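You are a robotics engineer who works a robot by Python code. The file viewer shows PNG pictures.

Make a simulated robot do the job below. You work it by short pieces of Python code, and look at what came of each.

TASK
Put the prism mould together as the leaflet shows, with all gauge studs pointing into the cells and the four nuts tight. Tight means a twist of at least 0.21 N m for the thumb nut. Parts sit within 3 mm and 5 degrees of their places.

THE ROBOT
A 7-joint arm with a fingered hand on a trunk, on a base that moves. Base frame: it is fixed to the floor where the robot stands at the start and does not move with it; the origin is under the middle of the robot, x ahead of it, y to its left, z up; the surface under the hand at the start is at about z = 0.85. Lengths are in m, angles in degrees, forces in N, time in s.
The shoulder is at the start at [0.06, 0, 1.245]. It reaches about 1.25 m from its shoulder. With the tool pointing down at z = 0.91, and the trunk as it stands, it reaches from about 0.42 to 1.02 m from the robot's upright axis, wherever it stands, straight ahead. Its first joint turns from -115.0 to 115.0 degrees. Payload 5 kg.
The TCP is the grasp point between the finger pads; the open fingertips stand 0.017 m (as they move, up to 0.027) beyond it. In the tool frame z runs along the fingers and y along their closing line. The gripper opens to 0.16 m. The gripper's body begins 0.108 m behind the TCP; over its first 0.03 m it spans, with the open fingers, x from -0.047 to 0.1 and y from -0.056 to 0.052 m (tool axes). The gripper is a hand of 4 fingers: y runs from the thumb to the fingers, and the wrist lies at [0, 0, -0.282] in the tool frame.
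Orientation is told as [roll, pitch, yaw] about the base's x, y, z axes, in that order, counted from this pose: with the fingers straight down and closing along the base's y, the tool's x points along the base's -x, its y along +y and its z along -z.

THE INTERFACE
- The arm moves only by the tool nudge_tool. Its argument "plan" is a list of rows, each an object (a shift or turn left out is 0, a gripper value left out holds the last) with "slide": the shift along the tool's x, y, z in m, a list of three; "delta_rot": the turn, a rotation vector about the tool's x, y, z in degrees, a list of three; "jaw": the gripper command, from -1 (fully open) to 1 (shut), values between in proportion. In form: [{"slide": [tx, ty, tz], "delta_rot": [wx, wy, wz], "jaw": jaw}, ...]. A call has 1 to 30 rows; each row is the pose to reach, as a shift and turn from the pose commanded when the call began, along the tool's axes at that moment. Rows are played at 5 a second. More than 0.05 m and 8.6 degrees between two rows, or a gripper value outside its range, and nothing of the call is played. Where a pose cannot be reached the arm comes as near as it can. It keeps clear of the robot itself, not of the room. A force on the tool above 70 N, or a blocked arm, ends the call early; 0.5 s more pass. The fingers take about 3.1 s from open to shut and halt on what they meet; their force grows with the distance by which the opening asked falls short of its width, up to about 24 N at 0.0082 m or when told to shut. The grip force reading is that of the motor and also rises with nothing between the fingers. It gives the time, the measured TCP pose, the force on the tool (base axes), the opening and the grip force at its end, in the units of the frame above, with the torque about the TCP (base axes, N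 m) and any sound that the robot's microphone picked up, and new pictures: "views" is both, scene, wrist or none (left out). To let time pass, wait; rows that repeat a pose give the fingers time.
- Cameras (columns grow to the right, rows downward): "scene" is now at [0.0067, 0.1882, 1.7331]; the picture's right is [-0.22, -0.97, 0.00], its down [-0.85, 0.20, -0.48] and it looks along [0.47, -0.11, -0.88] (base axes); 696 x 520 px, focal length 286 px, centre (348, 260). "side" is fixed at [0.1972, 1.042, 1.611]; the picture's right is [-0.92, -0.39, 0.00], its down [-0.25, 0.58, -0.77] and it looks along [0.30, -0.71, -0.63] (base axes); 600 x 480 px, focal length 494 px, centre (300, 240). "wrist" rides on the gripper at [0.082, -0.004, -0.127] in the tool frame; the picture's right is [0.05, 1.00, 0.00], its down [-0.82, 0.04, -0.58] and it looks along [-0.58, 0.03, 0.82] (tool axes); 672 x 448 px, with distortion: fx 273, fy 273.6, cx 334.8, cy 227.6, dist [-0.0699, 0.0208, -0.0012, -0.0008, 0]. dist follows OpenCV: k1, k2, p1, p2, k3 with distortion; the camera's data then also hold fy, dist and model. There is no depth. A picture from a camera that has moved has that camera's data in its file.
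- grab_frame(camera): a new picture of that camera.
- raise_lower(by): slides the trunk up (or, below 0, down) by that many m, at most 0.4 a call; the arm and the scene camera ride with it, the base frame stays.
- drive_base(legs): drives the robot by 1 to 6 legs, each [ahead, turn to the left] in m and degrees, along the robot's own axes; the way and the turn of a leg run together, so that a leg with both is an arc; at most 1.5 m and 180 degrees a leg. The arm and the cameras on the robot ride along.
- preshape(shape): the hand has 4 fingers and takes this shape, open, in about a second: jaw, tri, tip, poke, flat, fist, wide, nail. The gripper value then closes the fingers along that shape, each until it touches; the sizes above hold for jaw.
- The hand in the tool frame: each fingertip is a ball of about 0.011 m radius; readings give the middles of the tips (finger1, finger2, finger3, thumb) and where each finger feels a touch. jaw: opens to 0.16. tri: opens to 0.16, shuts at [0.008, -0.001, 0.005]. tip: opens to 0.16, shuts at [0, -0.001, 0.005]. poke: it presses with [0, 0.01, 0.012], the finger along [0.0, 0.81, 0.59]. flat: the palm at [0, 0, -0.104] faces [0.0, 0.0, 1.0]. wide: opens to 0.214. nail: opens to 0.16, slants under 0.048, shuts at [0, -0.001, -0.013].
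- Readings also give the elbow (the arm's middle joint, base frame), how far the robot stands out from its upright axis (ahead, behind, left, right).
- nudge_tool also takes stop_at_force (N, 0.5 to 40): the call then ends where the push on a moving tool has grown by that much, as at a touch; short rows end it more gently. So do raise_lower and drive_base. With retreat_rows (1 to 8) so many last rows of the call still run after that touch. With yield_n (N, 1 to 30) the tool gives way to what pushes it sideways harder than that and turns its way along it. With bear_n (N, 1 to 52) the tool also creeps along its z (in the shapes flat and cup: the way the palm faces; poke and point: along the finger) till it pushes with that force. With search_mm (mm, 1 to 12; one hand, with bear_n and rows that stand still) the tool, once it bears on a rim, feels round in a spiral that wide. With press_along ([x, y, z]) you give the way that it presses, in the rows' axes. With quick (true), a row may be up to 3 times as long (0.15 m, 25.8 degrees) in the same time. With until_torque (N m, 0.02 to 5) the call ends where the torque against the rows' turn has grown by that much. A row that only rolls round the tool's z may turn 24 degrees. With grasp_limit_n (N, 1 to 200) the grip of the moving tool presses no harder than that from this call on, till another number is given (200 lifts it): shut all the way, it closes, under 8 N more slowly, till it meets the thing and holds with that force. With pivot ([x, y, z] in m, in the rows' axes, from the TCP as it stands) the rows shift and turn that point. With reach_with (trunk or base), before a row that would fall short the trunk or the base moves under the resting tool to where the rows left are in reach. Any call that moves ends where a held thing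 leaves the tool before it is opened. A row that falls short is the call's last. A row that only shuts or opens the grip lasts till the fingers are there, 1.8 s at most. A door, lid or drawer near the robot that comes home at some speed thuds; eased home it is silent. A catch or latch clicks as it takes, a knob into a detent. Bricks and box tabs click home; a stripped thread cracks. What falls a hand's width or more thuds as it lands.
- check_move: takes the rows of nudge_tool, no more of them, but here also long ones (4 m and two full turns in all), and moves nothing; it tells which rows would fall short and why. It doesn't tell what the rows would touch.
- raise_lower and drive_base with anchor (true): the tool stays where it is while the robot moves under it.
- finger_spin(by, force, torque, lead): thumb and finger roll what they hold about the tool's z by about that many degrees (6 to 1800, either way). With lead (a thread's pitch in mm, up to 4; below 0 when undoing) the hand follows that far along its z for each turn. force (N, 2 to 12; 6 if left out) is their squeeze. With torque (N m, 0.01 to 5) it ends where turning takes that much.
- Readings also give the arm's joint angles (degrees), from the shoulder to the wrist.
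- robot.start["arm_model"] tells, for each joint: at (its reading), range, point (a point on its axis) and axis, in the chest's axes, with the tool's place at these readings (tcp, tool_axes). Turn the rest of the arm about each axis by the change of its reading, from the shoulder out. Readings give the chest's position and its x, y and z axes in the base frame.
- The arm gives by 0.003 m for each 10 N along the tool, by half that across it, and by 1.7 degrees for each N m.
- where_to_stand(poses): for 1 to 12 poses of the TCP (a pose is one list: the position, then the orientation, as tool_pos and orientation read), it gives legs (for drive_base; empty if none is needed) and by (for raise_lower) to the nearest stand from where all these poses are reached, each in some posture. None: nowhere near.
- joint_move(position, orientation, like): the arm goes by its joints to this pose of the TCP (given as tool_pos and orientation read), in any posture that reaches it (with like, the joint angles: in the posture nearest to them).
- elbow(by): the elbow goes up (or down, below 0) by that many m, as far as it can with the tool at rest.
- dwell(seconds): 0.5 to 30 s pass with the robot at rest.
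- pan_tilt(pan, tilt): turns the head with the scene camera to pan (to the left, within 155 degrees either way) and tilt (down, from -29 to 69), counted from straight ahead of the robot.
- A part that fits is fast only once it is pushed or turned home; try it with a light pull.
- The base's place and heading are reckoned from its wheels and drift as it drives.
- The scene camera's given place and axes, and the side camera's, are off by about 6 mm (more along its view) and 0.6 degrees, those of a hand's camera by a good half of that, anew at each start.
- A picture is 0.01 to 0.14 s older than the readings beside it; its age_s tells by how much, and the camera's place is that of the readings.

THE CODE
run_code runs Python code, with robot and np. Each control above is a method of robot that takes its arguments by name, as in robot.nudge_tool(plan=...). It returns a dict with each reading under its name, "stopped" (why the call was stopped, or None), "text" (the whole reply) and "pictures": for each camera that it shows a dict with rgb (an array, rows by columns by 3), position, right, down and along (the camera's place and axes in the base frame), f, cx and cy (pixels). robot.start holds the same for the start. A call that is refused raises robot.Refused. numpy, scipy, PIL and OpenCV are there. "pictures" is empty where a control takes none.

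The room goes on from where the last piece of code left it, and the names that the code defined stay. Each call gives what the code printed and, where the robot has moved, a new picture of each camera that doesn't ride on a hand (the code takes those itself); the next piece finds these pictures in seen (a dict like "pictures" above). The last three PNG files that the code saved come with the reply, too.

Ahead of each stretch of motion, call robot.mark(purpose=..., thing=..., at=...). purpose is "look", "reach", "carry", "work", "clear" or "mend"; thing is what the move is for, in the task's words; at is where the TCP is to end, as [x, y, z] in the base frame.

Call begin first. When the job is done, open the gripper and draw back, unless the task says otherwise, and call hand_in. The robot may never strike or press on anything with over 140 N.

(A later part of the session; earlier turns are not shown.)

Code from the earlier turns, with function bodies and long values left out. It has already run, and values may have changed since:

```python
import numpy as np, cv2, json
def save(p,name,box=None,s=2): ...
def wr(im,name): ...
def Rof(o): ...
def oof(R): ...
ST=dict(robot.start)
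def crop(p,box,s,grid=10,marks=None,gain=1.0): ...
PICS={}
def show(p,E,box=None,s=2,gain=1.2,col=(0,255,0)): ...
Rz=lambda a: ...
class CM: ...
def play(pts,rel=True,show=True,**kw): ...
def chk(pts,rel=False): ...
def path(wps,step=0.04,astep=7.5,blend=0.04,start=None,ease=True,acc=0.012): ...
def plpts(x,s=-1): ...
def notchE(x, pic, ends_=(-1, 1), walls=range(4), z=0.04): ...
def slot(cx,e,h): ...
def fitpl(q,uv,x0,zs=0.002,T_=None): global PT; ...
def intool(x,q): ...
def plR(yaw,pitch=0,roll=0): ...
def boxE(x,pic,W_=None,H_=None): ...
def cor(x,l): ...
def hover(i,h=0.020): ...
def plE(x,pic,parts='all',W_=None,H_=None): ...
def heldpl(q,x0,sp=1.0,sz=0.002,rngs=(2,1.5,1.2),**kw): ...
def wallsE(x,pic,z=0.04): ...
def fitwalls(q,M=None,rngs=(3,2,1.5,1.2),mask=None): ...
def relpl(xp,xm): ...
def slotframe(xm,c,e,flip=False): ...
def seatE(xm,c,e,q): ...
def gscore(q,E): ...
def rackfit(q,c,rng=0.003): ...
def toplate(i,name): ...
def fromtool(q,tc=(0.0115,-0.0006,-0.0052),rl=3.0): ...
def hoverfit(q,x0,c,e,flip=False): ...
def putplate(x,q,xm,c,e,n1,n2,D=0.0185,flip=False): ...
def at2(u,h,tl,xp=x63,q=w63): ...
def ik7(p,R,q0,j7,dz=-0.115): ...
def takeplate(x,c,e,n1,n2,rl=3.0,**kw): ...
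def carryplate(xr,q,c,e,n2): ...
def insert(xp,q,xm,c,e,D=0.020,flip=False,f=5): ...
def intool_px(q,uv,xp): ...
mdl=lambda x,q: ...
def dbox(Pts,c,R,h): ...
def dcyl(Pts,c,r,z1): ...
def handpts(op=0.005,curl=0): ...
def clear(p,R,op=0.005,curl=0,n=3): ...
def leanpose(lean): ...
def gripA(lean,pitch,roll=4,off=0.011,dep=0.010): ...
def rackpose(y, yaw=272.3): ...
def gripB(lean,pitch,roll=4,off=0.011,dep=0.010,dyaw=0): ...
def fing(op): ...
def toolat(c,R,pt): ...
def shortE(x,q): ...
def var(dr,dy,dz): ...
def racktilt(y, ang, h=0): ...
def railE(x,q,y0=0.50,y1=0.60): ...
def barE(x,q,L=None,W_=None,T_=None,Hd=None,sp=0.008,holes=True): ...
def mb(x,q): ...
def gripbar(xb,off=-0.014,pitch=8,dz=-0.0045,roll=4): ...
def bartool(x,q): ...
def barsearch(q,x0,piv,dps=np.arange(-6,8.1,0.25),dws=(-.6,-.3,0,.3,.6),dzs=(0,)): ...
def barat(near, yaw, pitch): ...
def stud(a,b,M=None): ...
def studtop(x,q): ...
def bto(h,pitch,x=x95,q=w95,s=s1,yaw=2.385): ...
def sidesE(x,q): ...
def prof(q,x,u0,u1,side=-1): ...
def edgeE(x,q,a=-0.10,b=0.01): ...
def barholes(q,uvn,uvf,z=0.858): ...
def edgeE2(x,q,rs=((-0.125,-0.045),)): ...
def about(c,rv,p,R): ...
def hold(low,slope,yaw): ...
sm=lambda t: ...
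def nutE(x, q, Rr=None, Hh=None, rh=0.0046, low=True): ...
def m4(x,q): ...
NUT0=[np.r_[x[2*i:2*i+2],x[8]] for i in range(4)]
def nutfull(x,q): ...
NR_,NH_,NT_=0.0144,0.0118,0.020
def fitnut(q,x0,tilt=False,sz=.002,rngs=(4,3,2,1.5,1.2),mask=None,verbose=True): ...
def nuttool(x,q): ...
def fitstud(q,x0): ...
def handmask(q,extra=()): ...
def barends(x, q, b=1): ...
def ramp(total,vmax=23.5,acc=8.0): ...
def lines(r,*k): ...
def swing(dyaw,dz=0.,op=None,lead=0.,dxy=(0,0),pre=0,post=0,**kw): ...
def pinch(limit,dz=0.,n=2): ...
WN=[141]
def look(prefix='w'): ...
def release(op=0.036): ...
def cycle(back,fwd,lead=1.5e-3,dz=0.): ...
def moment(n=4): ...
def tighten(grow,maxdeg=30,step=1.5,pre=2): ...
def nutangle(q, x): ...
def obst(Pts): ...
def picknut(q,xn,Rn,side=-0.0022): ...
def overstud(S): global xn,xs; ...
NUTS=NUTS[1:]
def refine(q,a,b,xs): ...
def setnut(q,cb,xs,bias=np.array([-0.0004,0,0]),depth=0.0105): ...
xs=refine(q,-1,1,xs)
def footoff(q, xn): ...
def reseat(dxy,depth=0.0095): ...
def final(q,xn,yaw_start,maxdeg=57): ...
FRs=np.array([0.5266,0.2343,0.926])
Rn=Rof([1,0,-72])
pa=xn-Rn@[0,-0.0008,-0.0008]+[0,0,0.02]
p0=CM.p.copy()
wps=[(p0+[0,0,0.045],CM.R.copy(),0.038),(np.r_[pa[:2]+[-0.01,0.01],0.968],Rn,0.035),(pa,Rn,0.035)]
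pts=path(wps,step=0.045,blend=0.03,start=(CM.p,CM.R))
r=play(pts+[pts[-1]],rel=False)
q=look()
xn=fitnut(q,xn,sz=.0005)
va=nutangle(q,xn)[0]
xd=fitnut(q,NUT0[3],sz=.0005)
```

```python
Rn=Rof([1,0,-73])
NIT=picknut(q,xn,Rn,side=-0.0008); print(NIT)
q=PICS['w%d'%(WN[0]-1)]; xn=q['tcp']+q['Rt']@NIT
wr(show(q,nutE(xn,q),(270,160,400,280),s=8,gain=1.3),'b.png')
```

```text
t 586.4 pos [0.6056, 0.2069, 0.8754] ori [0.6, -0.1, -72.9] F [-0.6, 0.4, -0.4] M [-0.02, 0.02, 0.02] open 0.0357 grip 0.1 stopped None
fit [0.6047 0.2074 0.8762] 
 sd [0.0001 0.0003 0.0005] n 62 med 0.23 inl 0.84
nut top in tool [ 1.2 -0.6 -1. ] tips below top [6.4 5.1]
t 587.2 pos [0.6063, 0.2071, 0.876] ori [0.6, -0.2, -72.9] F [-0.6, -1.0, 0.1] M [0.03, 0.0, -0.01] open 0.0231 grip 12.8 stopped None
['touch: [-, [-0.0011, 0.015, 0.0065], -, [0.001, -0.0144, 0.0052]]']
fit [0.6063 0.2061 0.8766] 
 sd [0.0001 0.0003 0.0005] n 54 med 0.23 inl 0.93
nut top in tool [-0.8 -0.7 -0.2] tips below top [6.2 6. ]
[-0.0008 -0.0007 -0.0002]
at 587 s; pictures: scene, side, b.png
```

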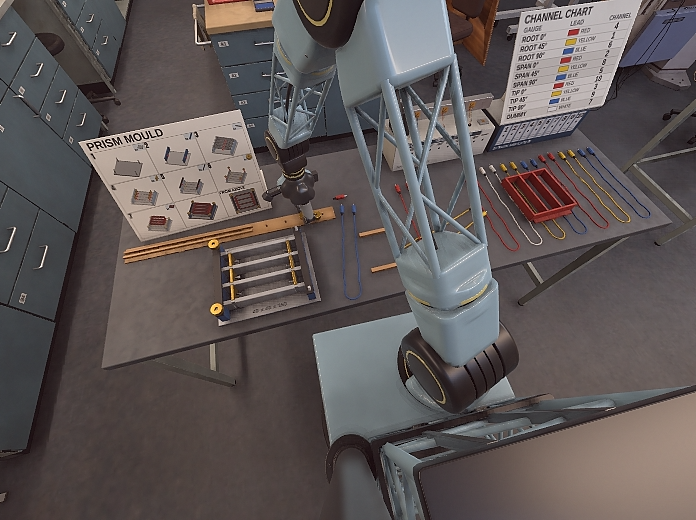

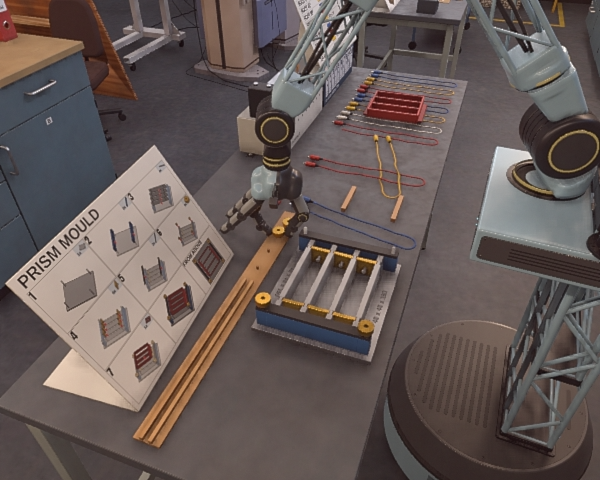

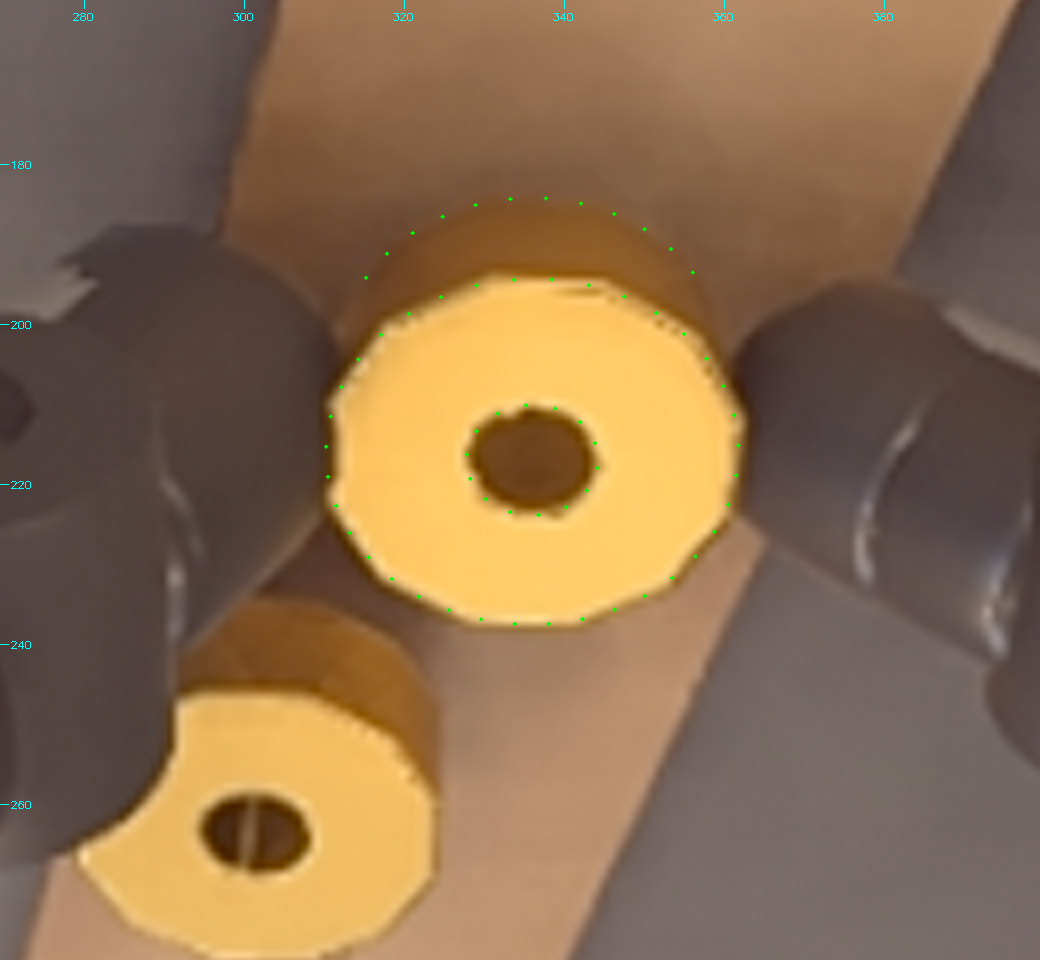

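```python
S=np.array(FRs); Rt_=Rz(75)@CM.R
print(oof(Rt_))
pT=S+[0,0,0.025+NT_]-Rt_@NIT
robot.mark(purpose='carry',thing='thumb nut',at=(pT-[0,0,0.034]).round(3).tolist())
p0,Rs_=CM.p.copy(),CM.R.copy()
pre=[(p0+[0,0,d],Rs_) for d in (0.003,0.009,0.02)]
pts=pre+path([(p0+[0,0,0.06],Rz(8)@Rs_),(np.r_[p0[:2]*0.7+pT[:2]*0.3,pT[2]+0.003],Rz(30)@Rs_),(pT,Rt_)],step=0.035,astep=8,blend=0.03,start=pre[-1],acc=0.02)
print(len(pts),chk(pts))
for p,R,*o in pts: print(p.round(3),round(oof(R)[2]),clear(p,R,0.028,1,2), clear(p-[0,0,.006],R,0.0,1,1))
```

```text
[ 0.7172 -0.1478  2.0382]
15 every row is in reach
[0.606 0.208 0.879] -73 [(11.8, 'nut', 16), (12.1, 'table', 0)] [(5.9, 'table', 0)]
[0.606 0.208 0.885] -73 [(12.2, 'nut', 15), (18.1, 'table', 0)] [(11.9, 'nut', 16)]
[0.606 0.208 0.896] -73 [(15.7, 'nut', 15), (25.0, 'bar', 21)] [(14.5, 'nut', 15)]
[0.606 0.208 0.909] -70 [(23.5, 'nut', 15), (31.0, 'bar', 19)] [(20.6, 'nut', 15)]
[0.602 0.209 0.937] -64 [(40.7, 'bar', 15), (42.3, 'leaf', 45)] [(39.8, 'leaf', 45)]
[0.597 0.211 0.95 ] -57 [(44.8, 'bar', 15), (48.3, 'stud', 15)] [(47.0, 'bar', 15)]
[0.589 0.213 0.961] -50 [(48.4, 'stud', 15), (48.5, 'bar', 15)] [(47.5, 'bar', 15)]
[0.58  0.217 0.968] -44 [(47.0, 'stud', 15), (50.2, 'bar', 15)] [(45.0, 'stud', 15)]
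[0.573 0.219 0.97 ] -38 [(45.9, 'stud', 15), (50.8, 'bar', 15)] [(41.6, 'stud', 15)]
[0.566 0.221 0.972] -31 [(44.5, 'stud', 15), (50.7, 'bar', 15)] [(38.0, 'stud', 15)]
[0.557 0.224 0.972] -23 [(41.9, 'stud', 15), (49.6, 'bar', 15)] [(33.4, 'stud', 15)]
[0.548 0.228 0.972] -15 [(36.8, 'stud', 0), (45.8, 'bar', 0)] [(27.2, 'stud', 0)]
[0.538 0.231 0.971] -8 [(32.9, 'stud', 0), (43.9, 'bar', 0)] [(23.0, 'stud', 0)]
[0.529 0.234 0.971] -1 [(32.0, 'stud', 0), (44.1, 'bar', 0)] [(21.6, 'stud', 0)]
[0.526 0.235 0.971] 2 [(32.4, 'stud', 0), (44.3, 'bar', 0)] [(21.6, 'stud', 0)]
at 587 s; pictures: scene, side
```

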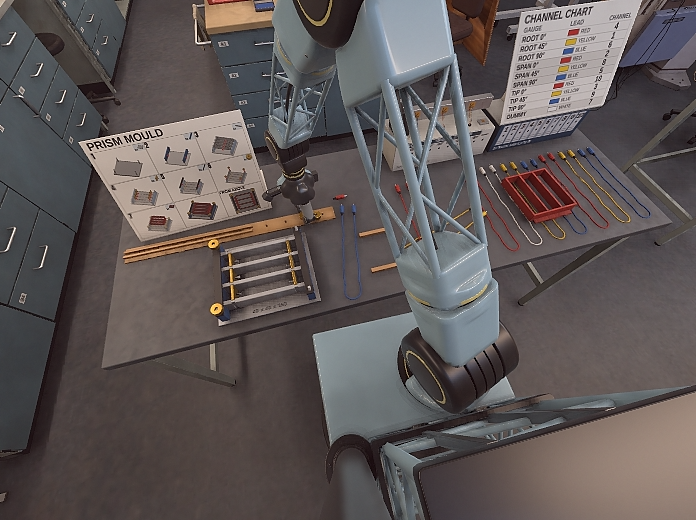

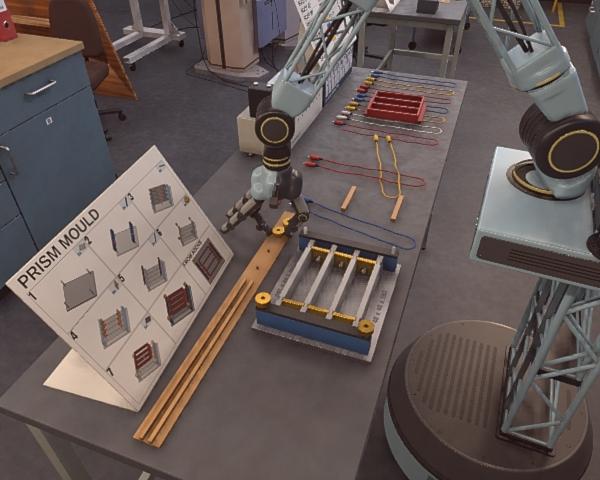

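```python
r=play(pts+[pts[-1]],rel=False); print(lines(r,'touch'))
q,cb=overstud(S); print(xs, cb)
```

```text
t 590.6 pos [0.526, 0.2345, 0.9709] ori [0.7, -0.3, 1.7] F [-0.3, -0.7, -0.5] M [0.0, -0.04, -0.03] open 0.0246 grip 17.6 stopped None
['touch: [-, [-0.0008, 0.0148, 0.0052], -, [0.0017, -0.0127, 0.005]]']
fit [ 0.5251  0.2331  0.9752 -0.3795 -1.4781] 
 sd [0.0003 0.0001 0.0006 0.9741 0.6535] n 50 med 0.19 inl 0.94
nut top in tool [-0.  -0.1 -2.3] tips below top [7.7 5.8]
fit [0.5266 0.2332 0.9261] 
 sd [0.0002 0.0001 0.0004] n 32 med 0.13 inl 0.88
collar bottom - stud [-1.2 -0.1 29.1]
[0.5266 0.2332 0.9261] [0.5254 0.2331 0.9552]
at 591 s; pictures: scene, side, b.png, a.png
```

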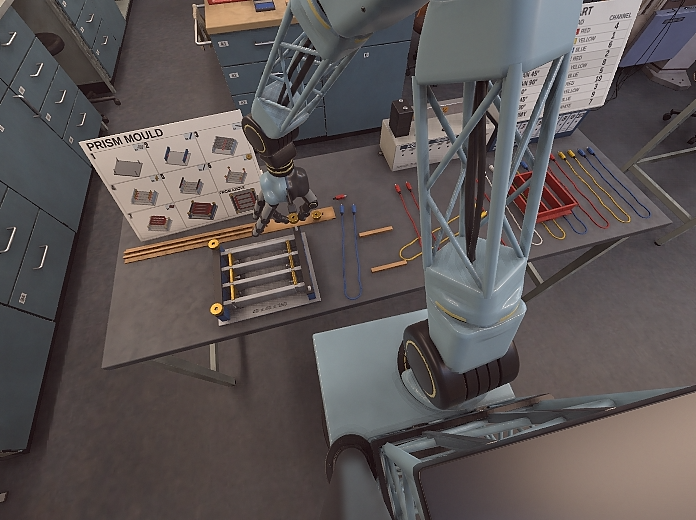

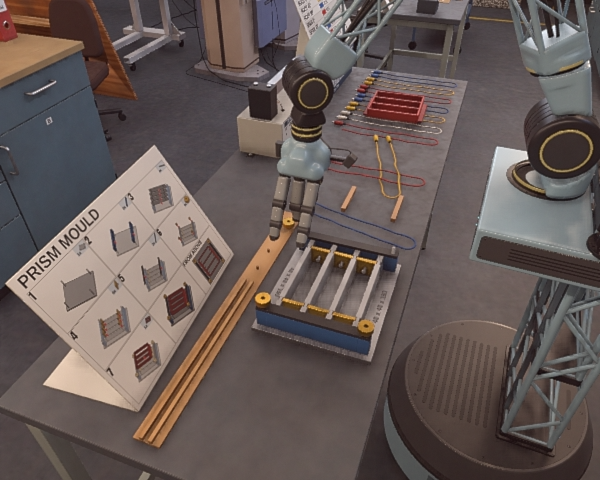

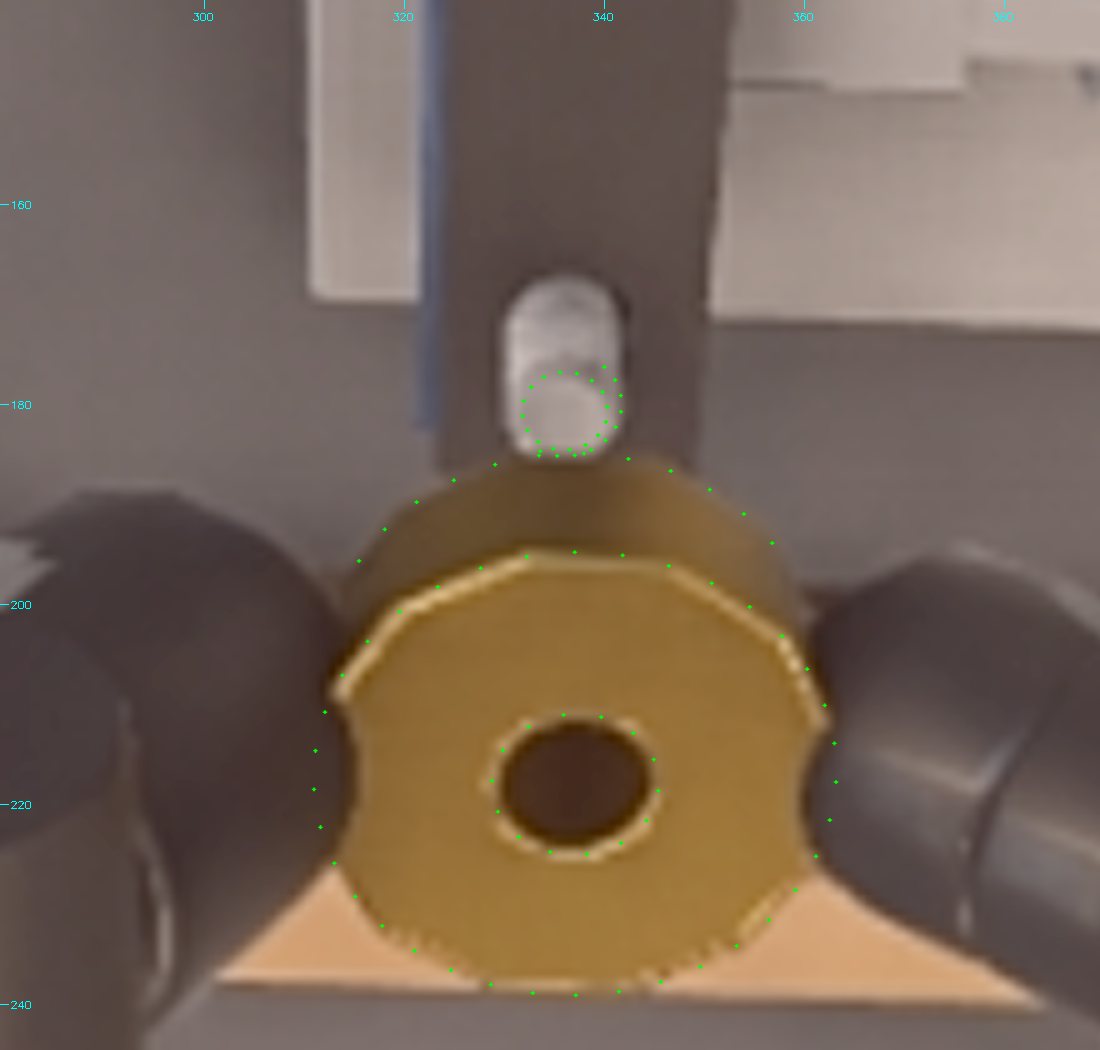

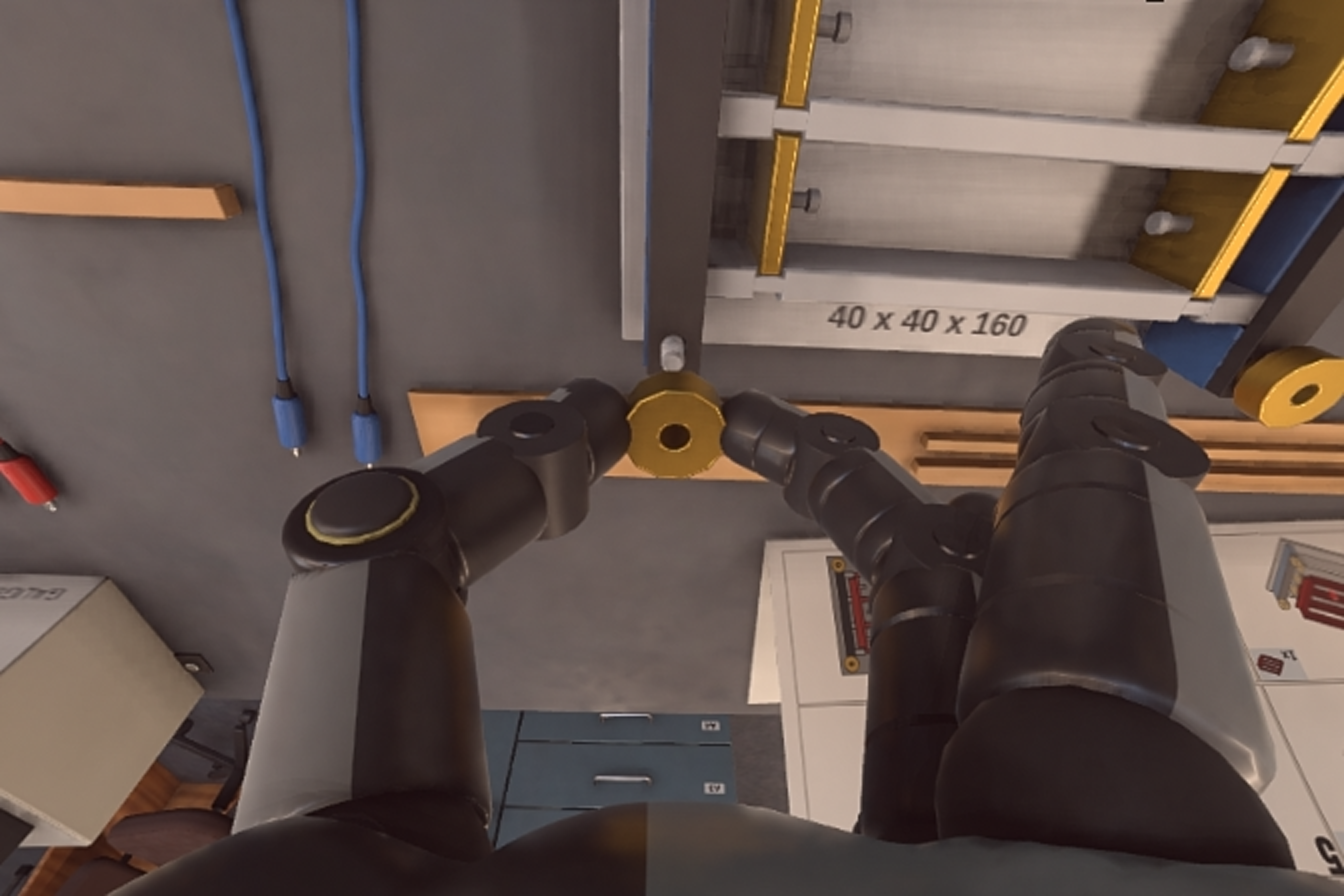

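```python
print(CM.p,q['tcp'],q['tcp_read'],oof(CM.R),oof(q['Rt']))
for k,p in PICS.items():
    if p.get('cam','wrist')=='wrist' and 'tcp' in p and k[0]=='w' and k[1:].isdigit() and int(k[1:])>WN[0]-40:
        print(k,p['tcp'].round(4),np.round(p.get('tcp_read',0),4),oof(p['Rt']).round(1),(p['tips'][[1,3]]*1000).round(1).ravel())
```

```text
[0.5257 0.2348 0.9708] [0.5251 0.2333 0.9729] [0.526  0.2345 0.9709] [ 0.7262 -0.1665  2.0068] [ 0.8199 -0.4778  1.7478]
w128 [0.411  0.4655 0.9464] [0.4108 0.4662 0.9468] [3.6 0.1 2. ] [ -0.7  18.1   6.2   0.1 -19.1   2.7]
w129 [0.4091 0.4657 0.9358] [0.4098 0.4673 0.935 ] [ 3.5 -5.9  2.6] [ -0.7  18.1   6.2   0.1 -19.1   2.7]
w130 [0.4079 0.4656 0.924 ] [0.4078 0.4668 0.9234] [ 4.  -7.5  2.5] [ -0.7  18.1   6.2   0.1 -19.1   2.7]
w131 [0.424  0.4518 0.9673] [0.4237 0.4509 0.9691] [ 1.9 -2.1  2.6] [  0.1  29.1   7.    0.5 -32.3   4.7]
w132 [0.6028 0.3301 0.9068] [0.603  0.33   0.9058] [ 1.4 -0.1  2.3] [  0.1  32.1   7.1  -0.1 -33.8   4.7]
w133 [0.6019 0.3314 0.8767] [0.6009 0.3325 0.8754] [ 1.5 -0.1  2.3] [  0.4  27.7   6.4   0.  -29.6   4. ]
w134 [0.601  0.3302 0.8779] [0.6014 0.331  0.8769] [ 1.5 -0.2  2.3] [  0.5  24.2   5.9  -0.1 -28.1   3.8]
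w135 [0.5173 0.4708 0.9703] [0.5179 0.4711 0.9702] [ 1.4 -0.2  2.4] [  0.   22.9   5.5  -0.1 -23.5   2.6]
w136 [0.5176 0.4696 0.9466] [0.5176 0.4709 0.9463] [1.  0.4 2.3] [ -0.2  23.    5.1  -0.1 -23.5   2.6]
w137 [0.5157 0.4705 0.937 ] [0.5148 0.4713 0.9374] [ 1.1 -0.1  2.4] [ -0.2  23.    5.1  -0.1 -23.5   2.6]
w138 [0.517  0.4712 0.9357] [0.516  0.4714 0.9348] [  -1.1   -0.2 -177.8] [  0.4  28.6   5.6   0.  -31.1   4.2]
w139 [0.5161 0.4711 0.9373] [0.5155 0.4702 0.9362] [-0.   0.3 90.5] [  0.4  28.6   5.6   0.  -31.1   4.2]
w140 [0.516  0.471  0.9341] [0.5164 0.4693 0.9343] [  0.3  -0.1 165. ] [  1.2  20.9   6.1   0.5 -24.1   3.8]
w141 [0.5153 0.4701 0.934 ] [0.5168 0.4703 0.9333] [  0.1   0.  165.1] [ -0.1  21.8   5.4  -0.5 -26.6   3.8]
w142 [0.5164 0.4703 0.9325] [0.5148 0.4704 0.932 ] [  0.1  -0.2 164.8] [ -0.5  21.3   6.3   0.1 -25.7   3.5]
w143 [0.5168 0.4708 0.932 ] [0.5175 0.4706 0.9296] [  0.1   0.  165.7] [ -0.2  20.7   5.6   0.1 -24.8   4. ]
w144 [0.5163 0.4706 0.9313] [0.5173 0.4707 0.9294] [  0.3  -0.1 135.7] [ -0.2  20.7   5.6  -0.1 -23.7   3.2]
w145 [0.516  0.4704 0.9316] [0.5174 0.4709 0.9292] [  0.2  -0.  127.3] [ -0.2  20.7   5.6  -0.1 -23.7   3.2]
w146 [0.5158 0.4712 0.9306] [0.5155 0.4707 0.9301] [ 0.2 -0.2  0.3] [ -0.3  20.4   5.8   0.2 -22.8   3.3]
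w147 [0.5158 0.4712 0.9305] [0.5155 0.4707 0.9301] [ 0.2 -0.3  0.4] [  0.1  21.5   5.7   0.2 -22.8   3.3]
w148 [0.5153 0.4713 0.9302] [0.5157 0.4708 0.93  ] [ 0.2 -0.  -8.4] [ -0.2  21.7   6.7   0.2 -22.8   3.3]
w149 [0.5151 0.471  0.9307] [0.5156 0.4707 0.9302] [  0.2   0.3 -18.2] [ -0.8  22.1   6.4   0.2 -22.8   3.3]
w150 [0.5153 0.4697 0.9312] [0.5155 0.4707 0.9302] [  0.5  -0.1 -28. ] [ -0.8  22.1   6.4   0.2 -22.8   3.3]
w151 [0.6035 0.2713 0.8993] [0.6033 0.2696 0.8973] [ 0.6 -0.   2.1] [  0.2  28.    5.6  -0.3 -29.5   4.5]
w152 [0.6035 0.2713 0.8758] [0.6054 0.2719 0.8767] [ 1.1 -0.1  1.9] [  0.2  28.    5.6  -0.3 -29.5   4.5]
w153 [0.603  0.2684 0.8776] [0.6039 0.2692 0.8752] [ 1.3 -0.1  2. ] [ -0.4  21.9   4.6   0.  -23.3   2.3]
w154 [0.3148 0.4628 0.9722] [0.3159 0.4618 0.9706] [ 0.6 -0.1  2. ] [ -0.4  21.9   4.6   0.  -23.3   2.3]
w155 [0.318  0.464  0.9456] [0.3187 0.464  0.9455] [ 0.8 -0.1  2. ] [ -0.4  21.9   4.6   0.  -23.3   2.3]
w156 [0.3142 0.4631 0.9379] [0.3157 0.4634 0.9361] [ 0.7 -0.1  2. ] [ -0.4  21.9   4.6   0.  -23.1   4.2]
w157 [0.3181 0.462  0.9368] [0.317  0.4637 0.9368] [ -0.2   0.1 169.5] [  0.3  22.5   6.3  -0.1 -23.6   3.8]
w158 [0.3152 0.4628 0.9349] [0.3165 0.4639 0.9341] [ -0.1  -0.3 169.7] [ -0.1  21.7   6.4   1.3 -24.    4.9]
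w159 [0.3164 0.462  0.9338] [0.3157 0.4626 0.9332] [ -0.3  -0.2 169.5] [  0.1  20.7   5.8  -0.5 -24.9   4.5]
w160 [0.3167 0.463  0.9332] [0.3167 0.4616 0.9321] [ -0.3  -0.2 169.7] [  0.9  21.3   5.6  -0.1 -24.7   4. ]
w161 [0.3171 0.4624 0.9312] [0.3164 0.4627 0.9305] [ -0.1  -0.3 172.6] [ -0.5  21.7   5.9   0.5 -25.7   3.7]
w162 [0.3157 0.4624 0.9301] [0.315  0.4618 0.9299] [  0.3  -0.1 -66.3] [  0.9  21.7   6.2  -0.2 -22.8   4. ]
w163 [0.6073 0.2074 0.9002] [0.6078 0.2087 0.8993] [  1.4   0.1 -72. ] [  0.2  28.    5.8   1.1 -29.7   3.8]
w164 [0.6056 0.2065 0.8753] [0.6056 0.2069 0.8754] [  0.7  -0.  -73. ] [  0.2  28.    5.8   1.1 -29.7   3.8]
w165 [0.6067 0.207  0.8764] [0.6063 0.2071 0.876 ] [  0.7  -0.2 -72.9] [ -0.1  24.    6.3   0.2 -25.1   5.5]
w166 [0.5251 0.2333 0.9729] [0.526  0.2345 0.9709] [ 0.8 -0.5  1.7] [  0.3  21.8   5.7  -0.4 -22.9   3.2]
at 591 s; pictures: none, as the robot has not moved
```

```python
def relaim(q,xn,xs,zn=-0.0010,zs=0.926):
    c=q['Rt'].T@(q['position']-q['tcp']); n=q['Rt'].T@(xn[:3]-q['tcp']); s=q['Rt'].T@(xs-q['tcp'])
    n=c+(n-c)*(zn-c[2])/(n-c)[2]
    C=CM.p+CM.R@c; d=CM.R@(s-c); Sw=C+d*(zs-C[2])/d[2]
    N=CM.p+CM.R@n
    print('nut in tool',(n*1000).round(2),'nut-stud',((N-Sw)*1000).round(2),'stud',Sw.round(4)); return N,Sw
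for sz in (.002,.0005,.0001):
    x_=fitnut(q,q['tcp']+q['Rt']@[-0.0008,-0.0003,-0.0008],sz=sz); nuttool(x_,q); relaim(q,x_,xs)
x_=fitnut(q,q['tcp']+q['Rt']@NIT,tilt=True,sz=.0005); relaim(q,x_,xs)
for k in ('w135','w136','w137','w154','w155','w156','w165','w166'):
    p=PICS[k]; x_=fitnut(p,p['tcp']+p['Rt']@[-0.0005,-0.0005,-0.0005],sz=.002,verbose=False); print(k,end=' '); nuttool(x_,p)
wr(np.hstack([crop(PICS[k],(300,175,375,245),6) for k in ('w165','w166')]),'b.png')
```

```text
fit [0.5248 0.2331 0.9757] 
 sd [0.0003 0.0001 0.0005] n 50 med 0.18 inl 0.86
nut top in tool [ 0.3 -0.2 -2.8] tips below top [8.2 6.3]
nut in tool [-0.92 -0.1  -1.  ] nut-stud [ 0.64  0.2  45.85] stud [0.526  0.2345 0.926 ]
fit [0.5256 0.2332 0.9743] 
 sd [0.0002 0.0001 0.0004] n 50 med 0.27 inl 0.86
nut top in tool [-0.5 -0.1 -1.4] tips below top [6.8 5. ]
nut in tool [-0.83 -0.11 -1.  ] nut-stud [ 0.54  0.18 45.85] stud [0.526  0.2345 0.926 ]
fit [0.526  0.2332 0.9737] 
 sd [0.0001 0.0001 0.0001] n 50 med 0.32 inl 0.82
nut top in tool [-0.9 -0.1 -0.8] tips below top [6.2 4.4]
nut in tool [-0.78 -0.14 -1.  ] nut-stud [ 0.49  0.16 45.85] stud [0.526  0.2345 0.926 ]
fit [ 0.5262  0.2332  0.9734 -1.5092 -2.3352] 
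 sd [0.0003 0.0001 0.0004 1.1152 0.6836] n 51 med 0.25 inl 0.76
nut in tool [-0.77 -0.18 -1.  ] nut-stud [ 0.49  0.11 45.85] stud [0.526  0.2345 0.926 ]
w135 nut top in tool [-0.3 -0.8 -1.1] tips below top [6.  4.2]
w136 nut top in tool [-0.5 -0.8 -0.9] tips below top [5.6 3.9]
w137 nut top in tool [-0.2 -0.8 -1.5] tips below top [6.2 4.5]
w154 nut top in tool [-1.2 -0.5 -0.8] tips below top [5.1 3.3]
w155 nut top in tool [-1.5 -0.5 -0.6] tips below top [4.9 3.2]
w156 nut top in tool [-0.6 -0.5 -1.5] tips below top [5.8 5.9]
w165 nut top in tool [-0.8 -0.6 -0.3] tips below top [6.3 6.1]
w166 nut top in tool [ 0.3 -0.2 -2.8] tips below top [8.2 6.3]
at 591 s; pictures: b.png
```

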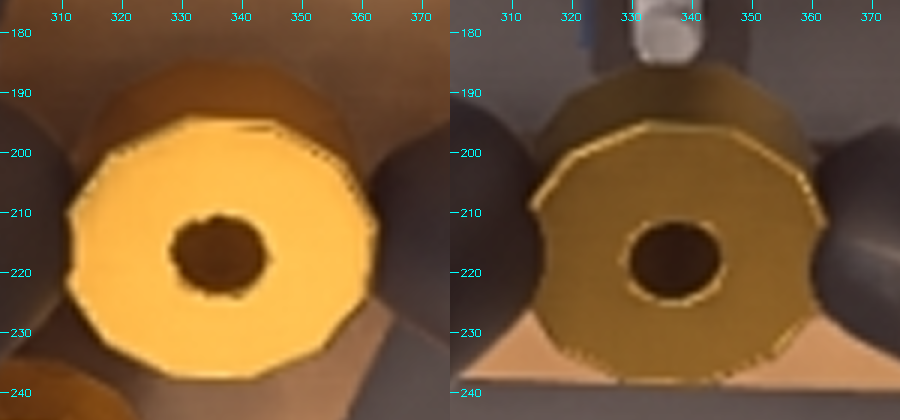

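```python
def setnut2(dxy,gap,depth=0.0105):
    p,R=CM.p.copy(),CM.R.copy(); d=np.r_[dxy,-gap]
    r=play([(p+d*[min(1,s*2),min(1,s*2),s],R) for s in (0.1,0.3,0.55,0.75,0.86)],rel=False,show=False)
    c=p+d; top_=c[2]
    zs=np.r_[np.arange(top_+gap*0.14-0.001,top_-0.002,-0.001),np.arange(top_-0.003,top_-depth-0.0001,-0.0015)]
    r=play([(np.r_[c[:2],z],R) for z in zs]+[(np.r_[c[:2],zs[-1]],R)],rel=False,stop_at_force=3.5)
    sank=top_-r['tool_pos'][2]; print('collar below stud top',round(sank,4),lines(r,'touch','sound')); return sank,r
sank,r=setnut2([-0.0012,-0.0002],0.0258)
q=look(); xn=fitnut(q,q['tcp']+q['Rt']@[-0.0008,0,-0.001],sz=.0005); nuttool(xn,q)
wr(show(q,nutE(xn,q),(280,140,390,245),s=10,gain=1.3),'b.png')
```

```text
t 594.8 pos [0.5249, 0.2348, 0.9362] ori [0.8, -0.2, 2.1] F [0.4, 0.2, -1.2] M [0.06, 0.02, 0.01] open 0.0246 grip 17.9 stopped stopped in row 12: the force on the tool changed by as much as was asked; the commanded pose now lies on the row's line, as far along as the tool got
collar below stud top 0.0088 ['touch: [-, [-0.0002, 0.015, 0.0057], -, [0.001, -0.013, 0.0033]]']
fit [0.5273 0.2342 0.937 ] 
 sd [0.0003 0.0001 0.0004] n 47 med 0.31 inl 0.79
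nut top in tool [-0.4 -0.4 -1.5] tips below top [6.9 5.8]
at 595 s; pictures: scene, side, b.png
```

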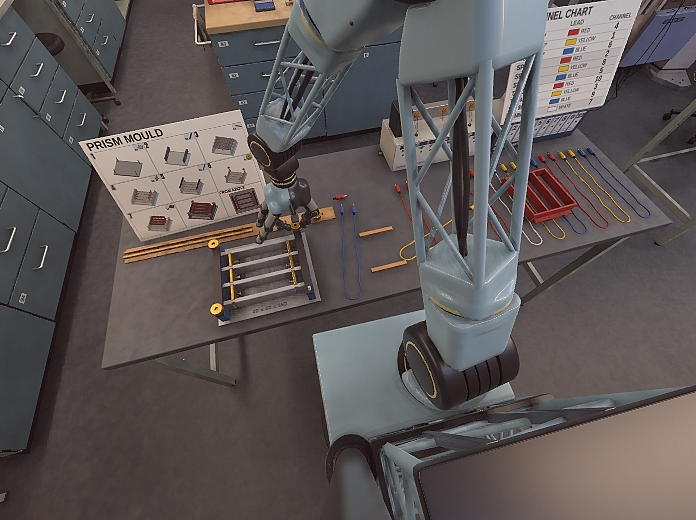

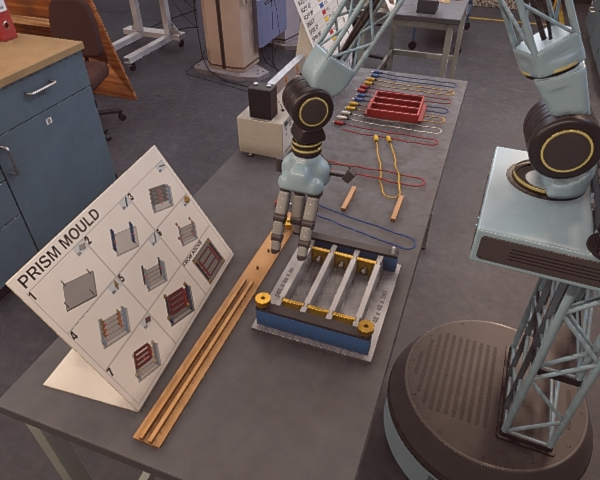

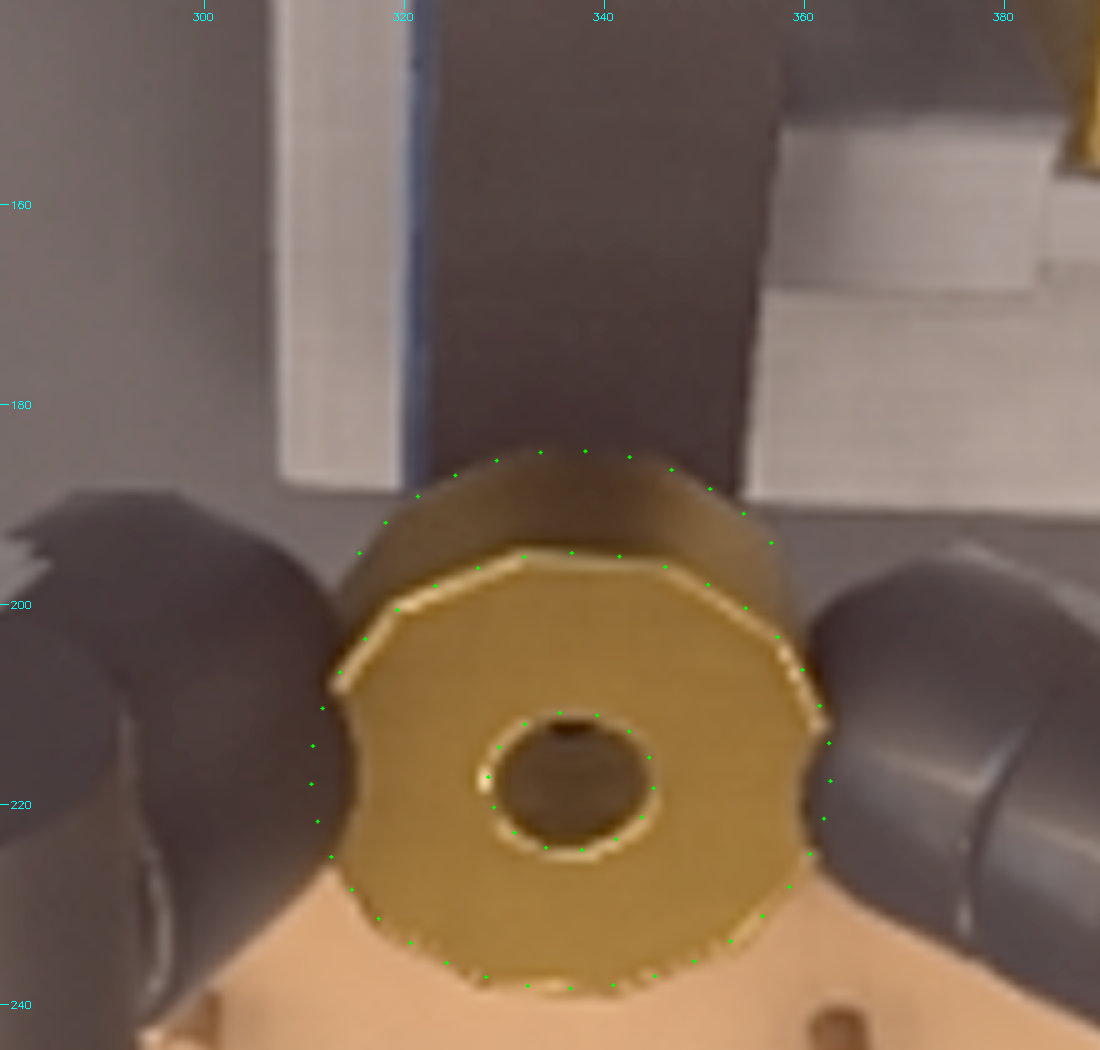

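```python
print(CM.p,oof(CM.R),ST.get('joints') if 'joints' in ST else [k for k in ST])
print(min((clear(CM.p-[0,0,0.006],Rof([0,0,y]),0.036,0,1)[0],y) for y in range(-205,131,10)), min((clear(CM.p-[0,0,0.006],Rof([0,0,y]),0.028,1,1)[0],y) for y in range(-205,131,10)))
robot.mark(purpose='work',thing='thumb nut',at=[0.526,0.2345,0.931])
r=swing(-207,lead=1.35e-3,post=1,until_torque=0.10,grasp_limit_n=12); print(lines(r,'touch','sound','heard','joint','arm'))
q=look(); xn=fitnut(q,q['tcp']+q['Rt']@[0,-0.0005,-0.001],sz=.001); nuttool(xn,q)
wr(show(q,nutE(xn,q),(280,140,390,245),s=10,gain=1.3),'b.png')
```

```text
[0.5249 0.2348 0.9362] [ 0.7424 -0.1748  2.025 ] ['stopped', 'text', 'clock', 'tool_pos', 'orientation', 'wrist_force', 'moment', 'opening', 'gripper_force', 'shape', 'fingertips', 'joint angles', 'elbow', 'trunk travel left (down, up)', 'robot x, y, heading', 'stands out', 'chest position', 'chest axes', 'head pan, tilt', 'pictures', 'arm_model', "joints allow a turn about the tool's z of", 'mean force', 'touch', 'stopped in row 18', 'stopped in row 14', 'stopped in row 4', 'stopped in row 11', 'stopped in row 10', 'stopped in row 17', 'stopped in row 7', 'stopped in row 5', 'stopped in row 6', 'taken', 'fingers rolled', 'strokes', 'stopped in row 3', 'stopped in row 12', 'stopped in row 19', 'stopped in row 13']
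((1.4, 'bar', 0), 75) ((1.4, 'bar', 0), 75)
t 598.6 pos [0.5252, 0.2349, 0.9361] ori [-0.2, -0.1, 154.9] F [-0.8, 2.5, -3.0] M [0.02, -0.03, 0.04] open 0.0246 grip 11.6 stopped None
['touch: [-, [-0.0003, 0.0133, 0.0048], -, [0.0016, -0.0138, 0.0038]]', 'joint angles: [-51.4, 24.7, -28.9, 124.0, 20.6, 35.7, 122.8]', "joints allow a turn about the tool's z of: [90.0, -360.0]"]
fit [0.526  0.2362 0.9373] 
 sd [0.0003 0.0001 0.0005] n 49 med 0.21 inl 0.94
nut top in tool [ 0.1 -1.6 -1.4] tips below top [6.1 5.1]
at 599 s; pictures: scene, side, b.png
```

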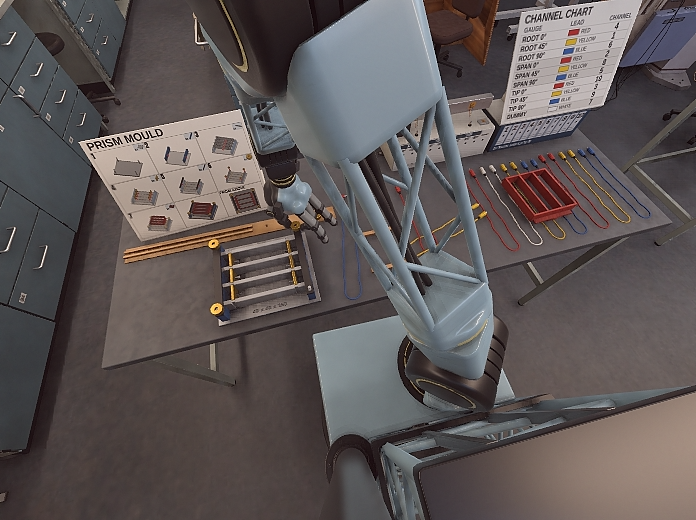

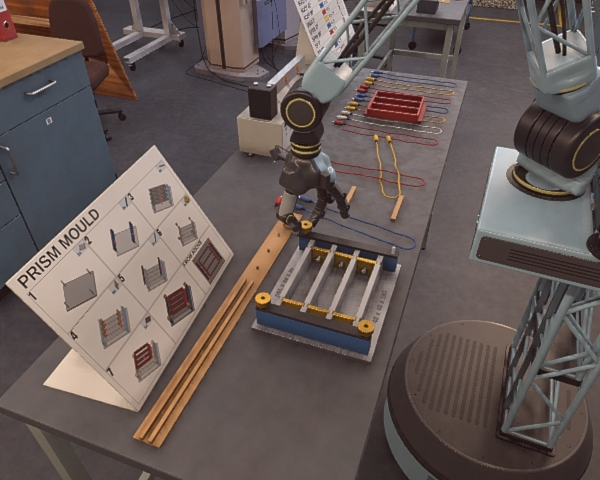

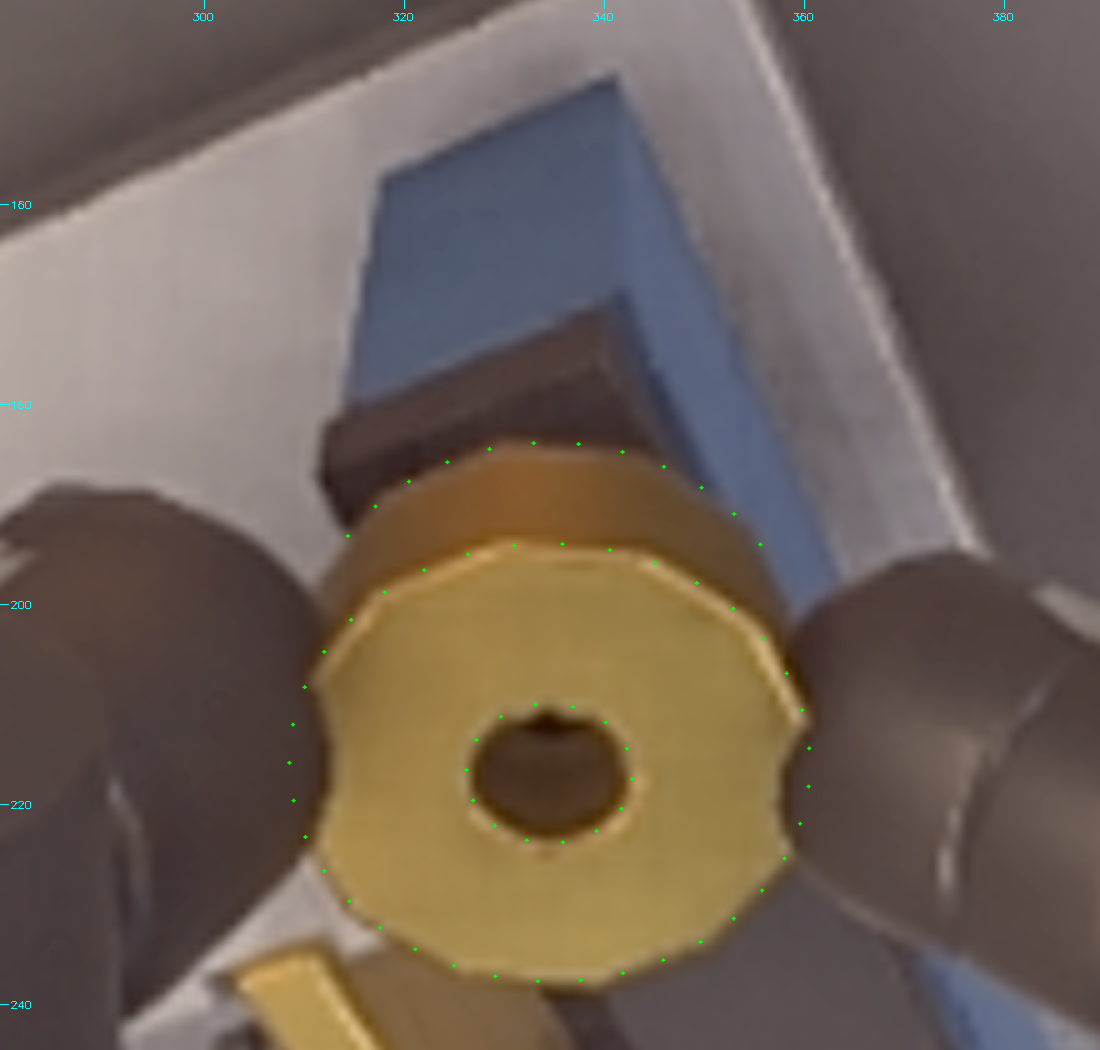

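```python
def cycle2(back,fwd,lead=1.3e-3,dz=0.,dxy=(0,0)):
    release(); r=swing(back,dz=dz,op=0.036,dxy=dxy,show=False)
    r=pinch(12,n=2)
    r=swing(-fwd,lead=lead,post=1,until_torque=0.10); print(lines(r,'touch','sound','heard','joint a'))
    q=look(); x=fitnut(q,q['tcp']+q['Rt']@[0,-0.0005,-0.001],sz=.001,verbose=False); nuttool(x,q); print(x,CM.p)
    return r,q,x
r,q,xn=cycle2(340,340,dxy=(0.0003,0.0006))
if not r['stopped']: r,q,xn=cycle2(340,340)
wr(show(q,nutE(xn,q),(280,140,390,245),s=10,gain=1.3),'b.png')
```

```text
t 606.1 pos [0.5252, 0.2348, 0.935] ori [0.1, 0.1, 134.9] F [-0.6, 0.4, -0.6] M [-0.02, 0.0, -0.06] open 0.0248 grip 11.9 stopped None
t 610.1 pos [0.5255, 0.2348, 0.9334] ori [-0.2, -0.2, 154.9] F [-0.4, -2.1, -0.3] M [-0.02, -0.03, -0.02] open 0.024 grip 12.3 stopped None
['touch: [-, [0.0008, 0.0139, 0.0063], -, [-0.0022, -0.015, 0.004]]', 'joint angles: [-52.1, 25.1, -29.9, 124.0, 21.5, 35.8, 122.0]']
nut top in tool [ 0.1 -1.4 -2.2] tips below top [8.1 6.1]
[0.5271 0.2345 0.9362] [0.5251 0.2351 0.9342]
t 617.4 pos [0.5254, 0.2347, 0.9332] ori [-0.1, 0.1, 135.1] F [-1.0, -1.2, 0.1] M [0.01, 0.03, 0.04] open 0.0245 grip 11.7 stopped None
t 621.8 pos [0.5251, 0.2356, 0.9326] ori [-0.1, 0.0, 155.0] F [0.8, -1.5, -0.9] M [0.0, 0.01, 0.0] open 0.0234 grip 11.6 stopped None
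['touch: [-, [-0.0008, 0.0145, 0.0063], -, [0.0009, -0.0142, 0.0038]]', 'joint angles: [-51.4, 25.1, -28.9, 124.1, 20.8, 35.5, 122.6]']
nut top in tool [ 0.  -1.3 -1.7] tips below top [7.4 5.7]
[0.5261 0.2353 0.935 ] [0.5252 0.2351 0.9327]
at 622 s; pictures: scene, side, b.png
```

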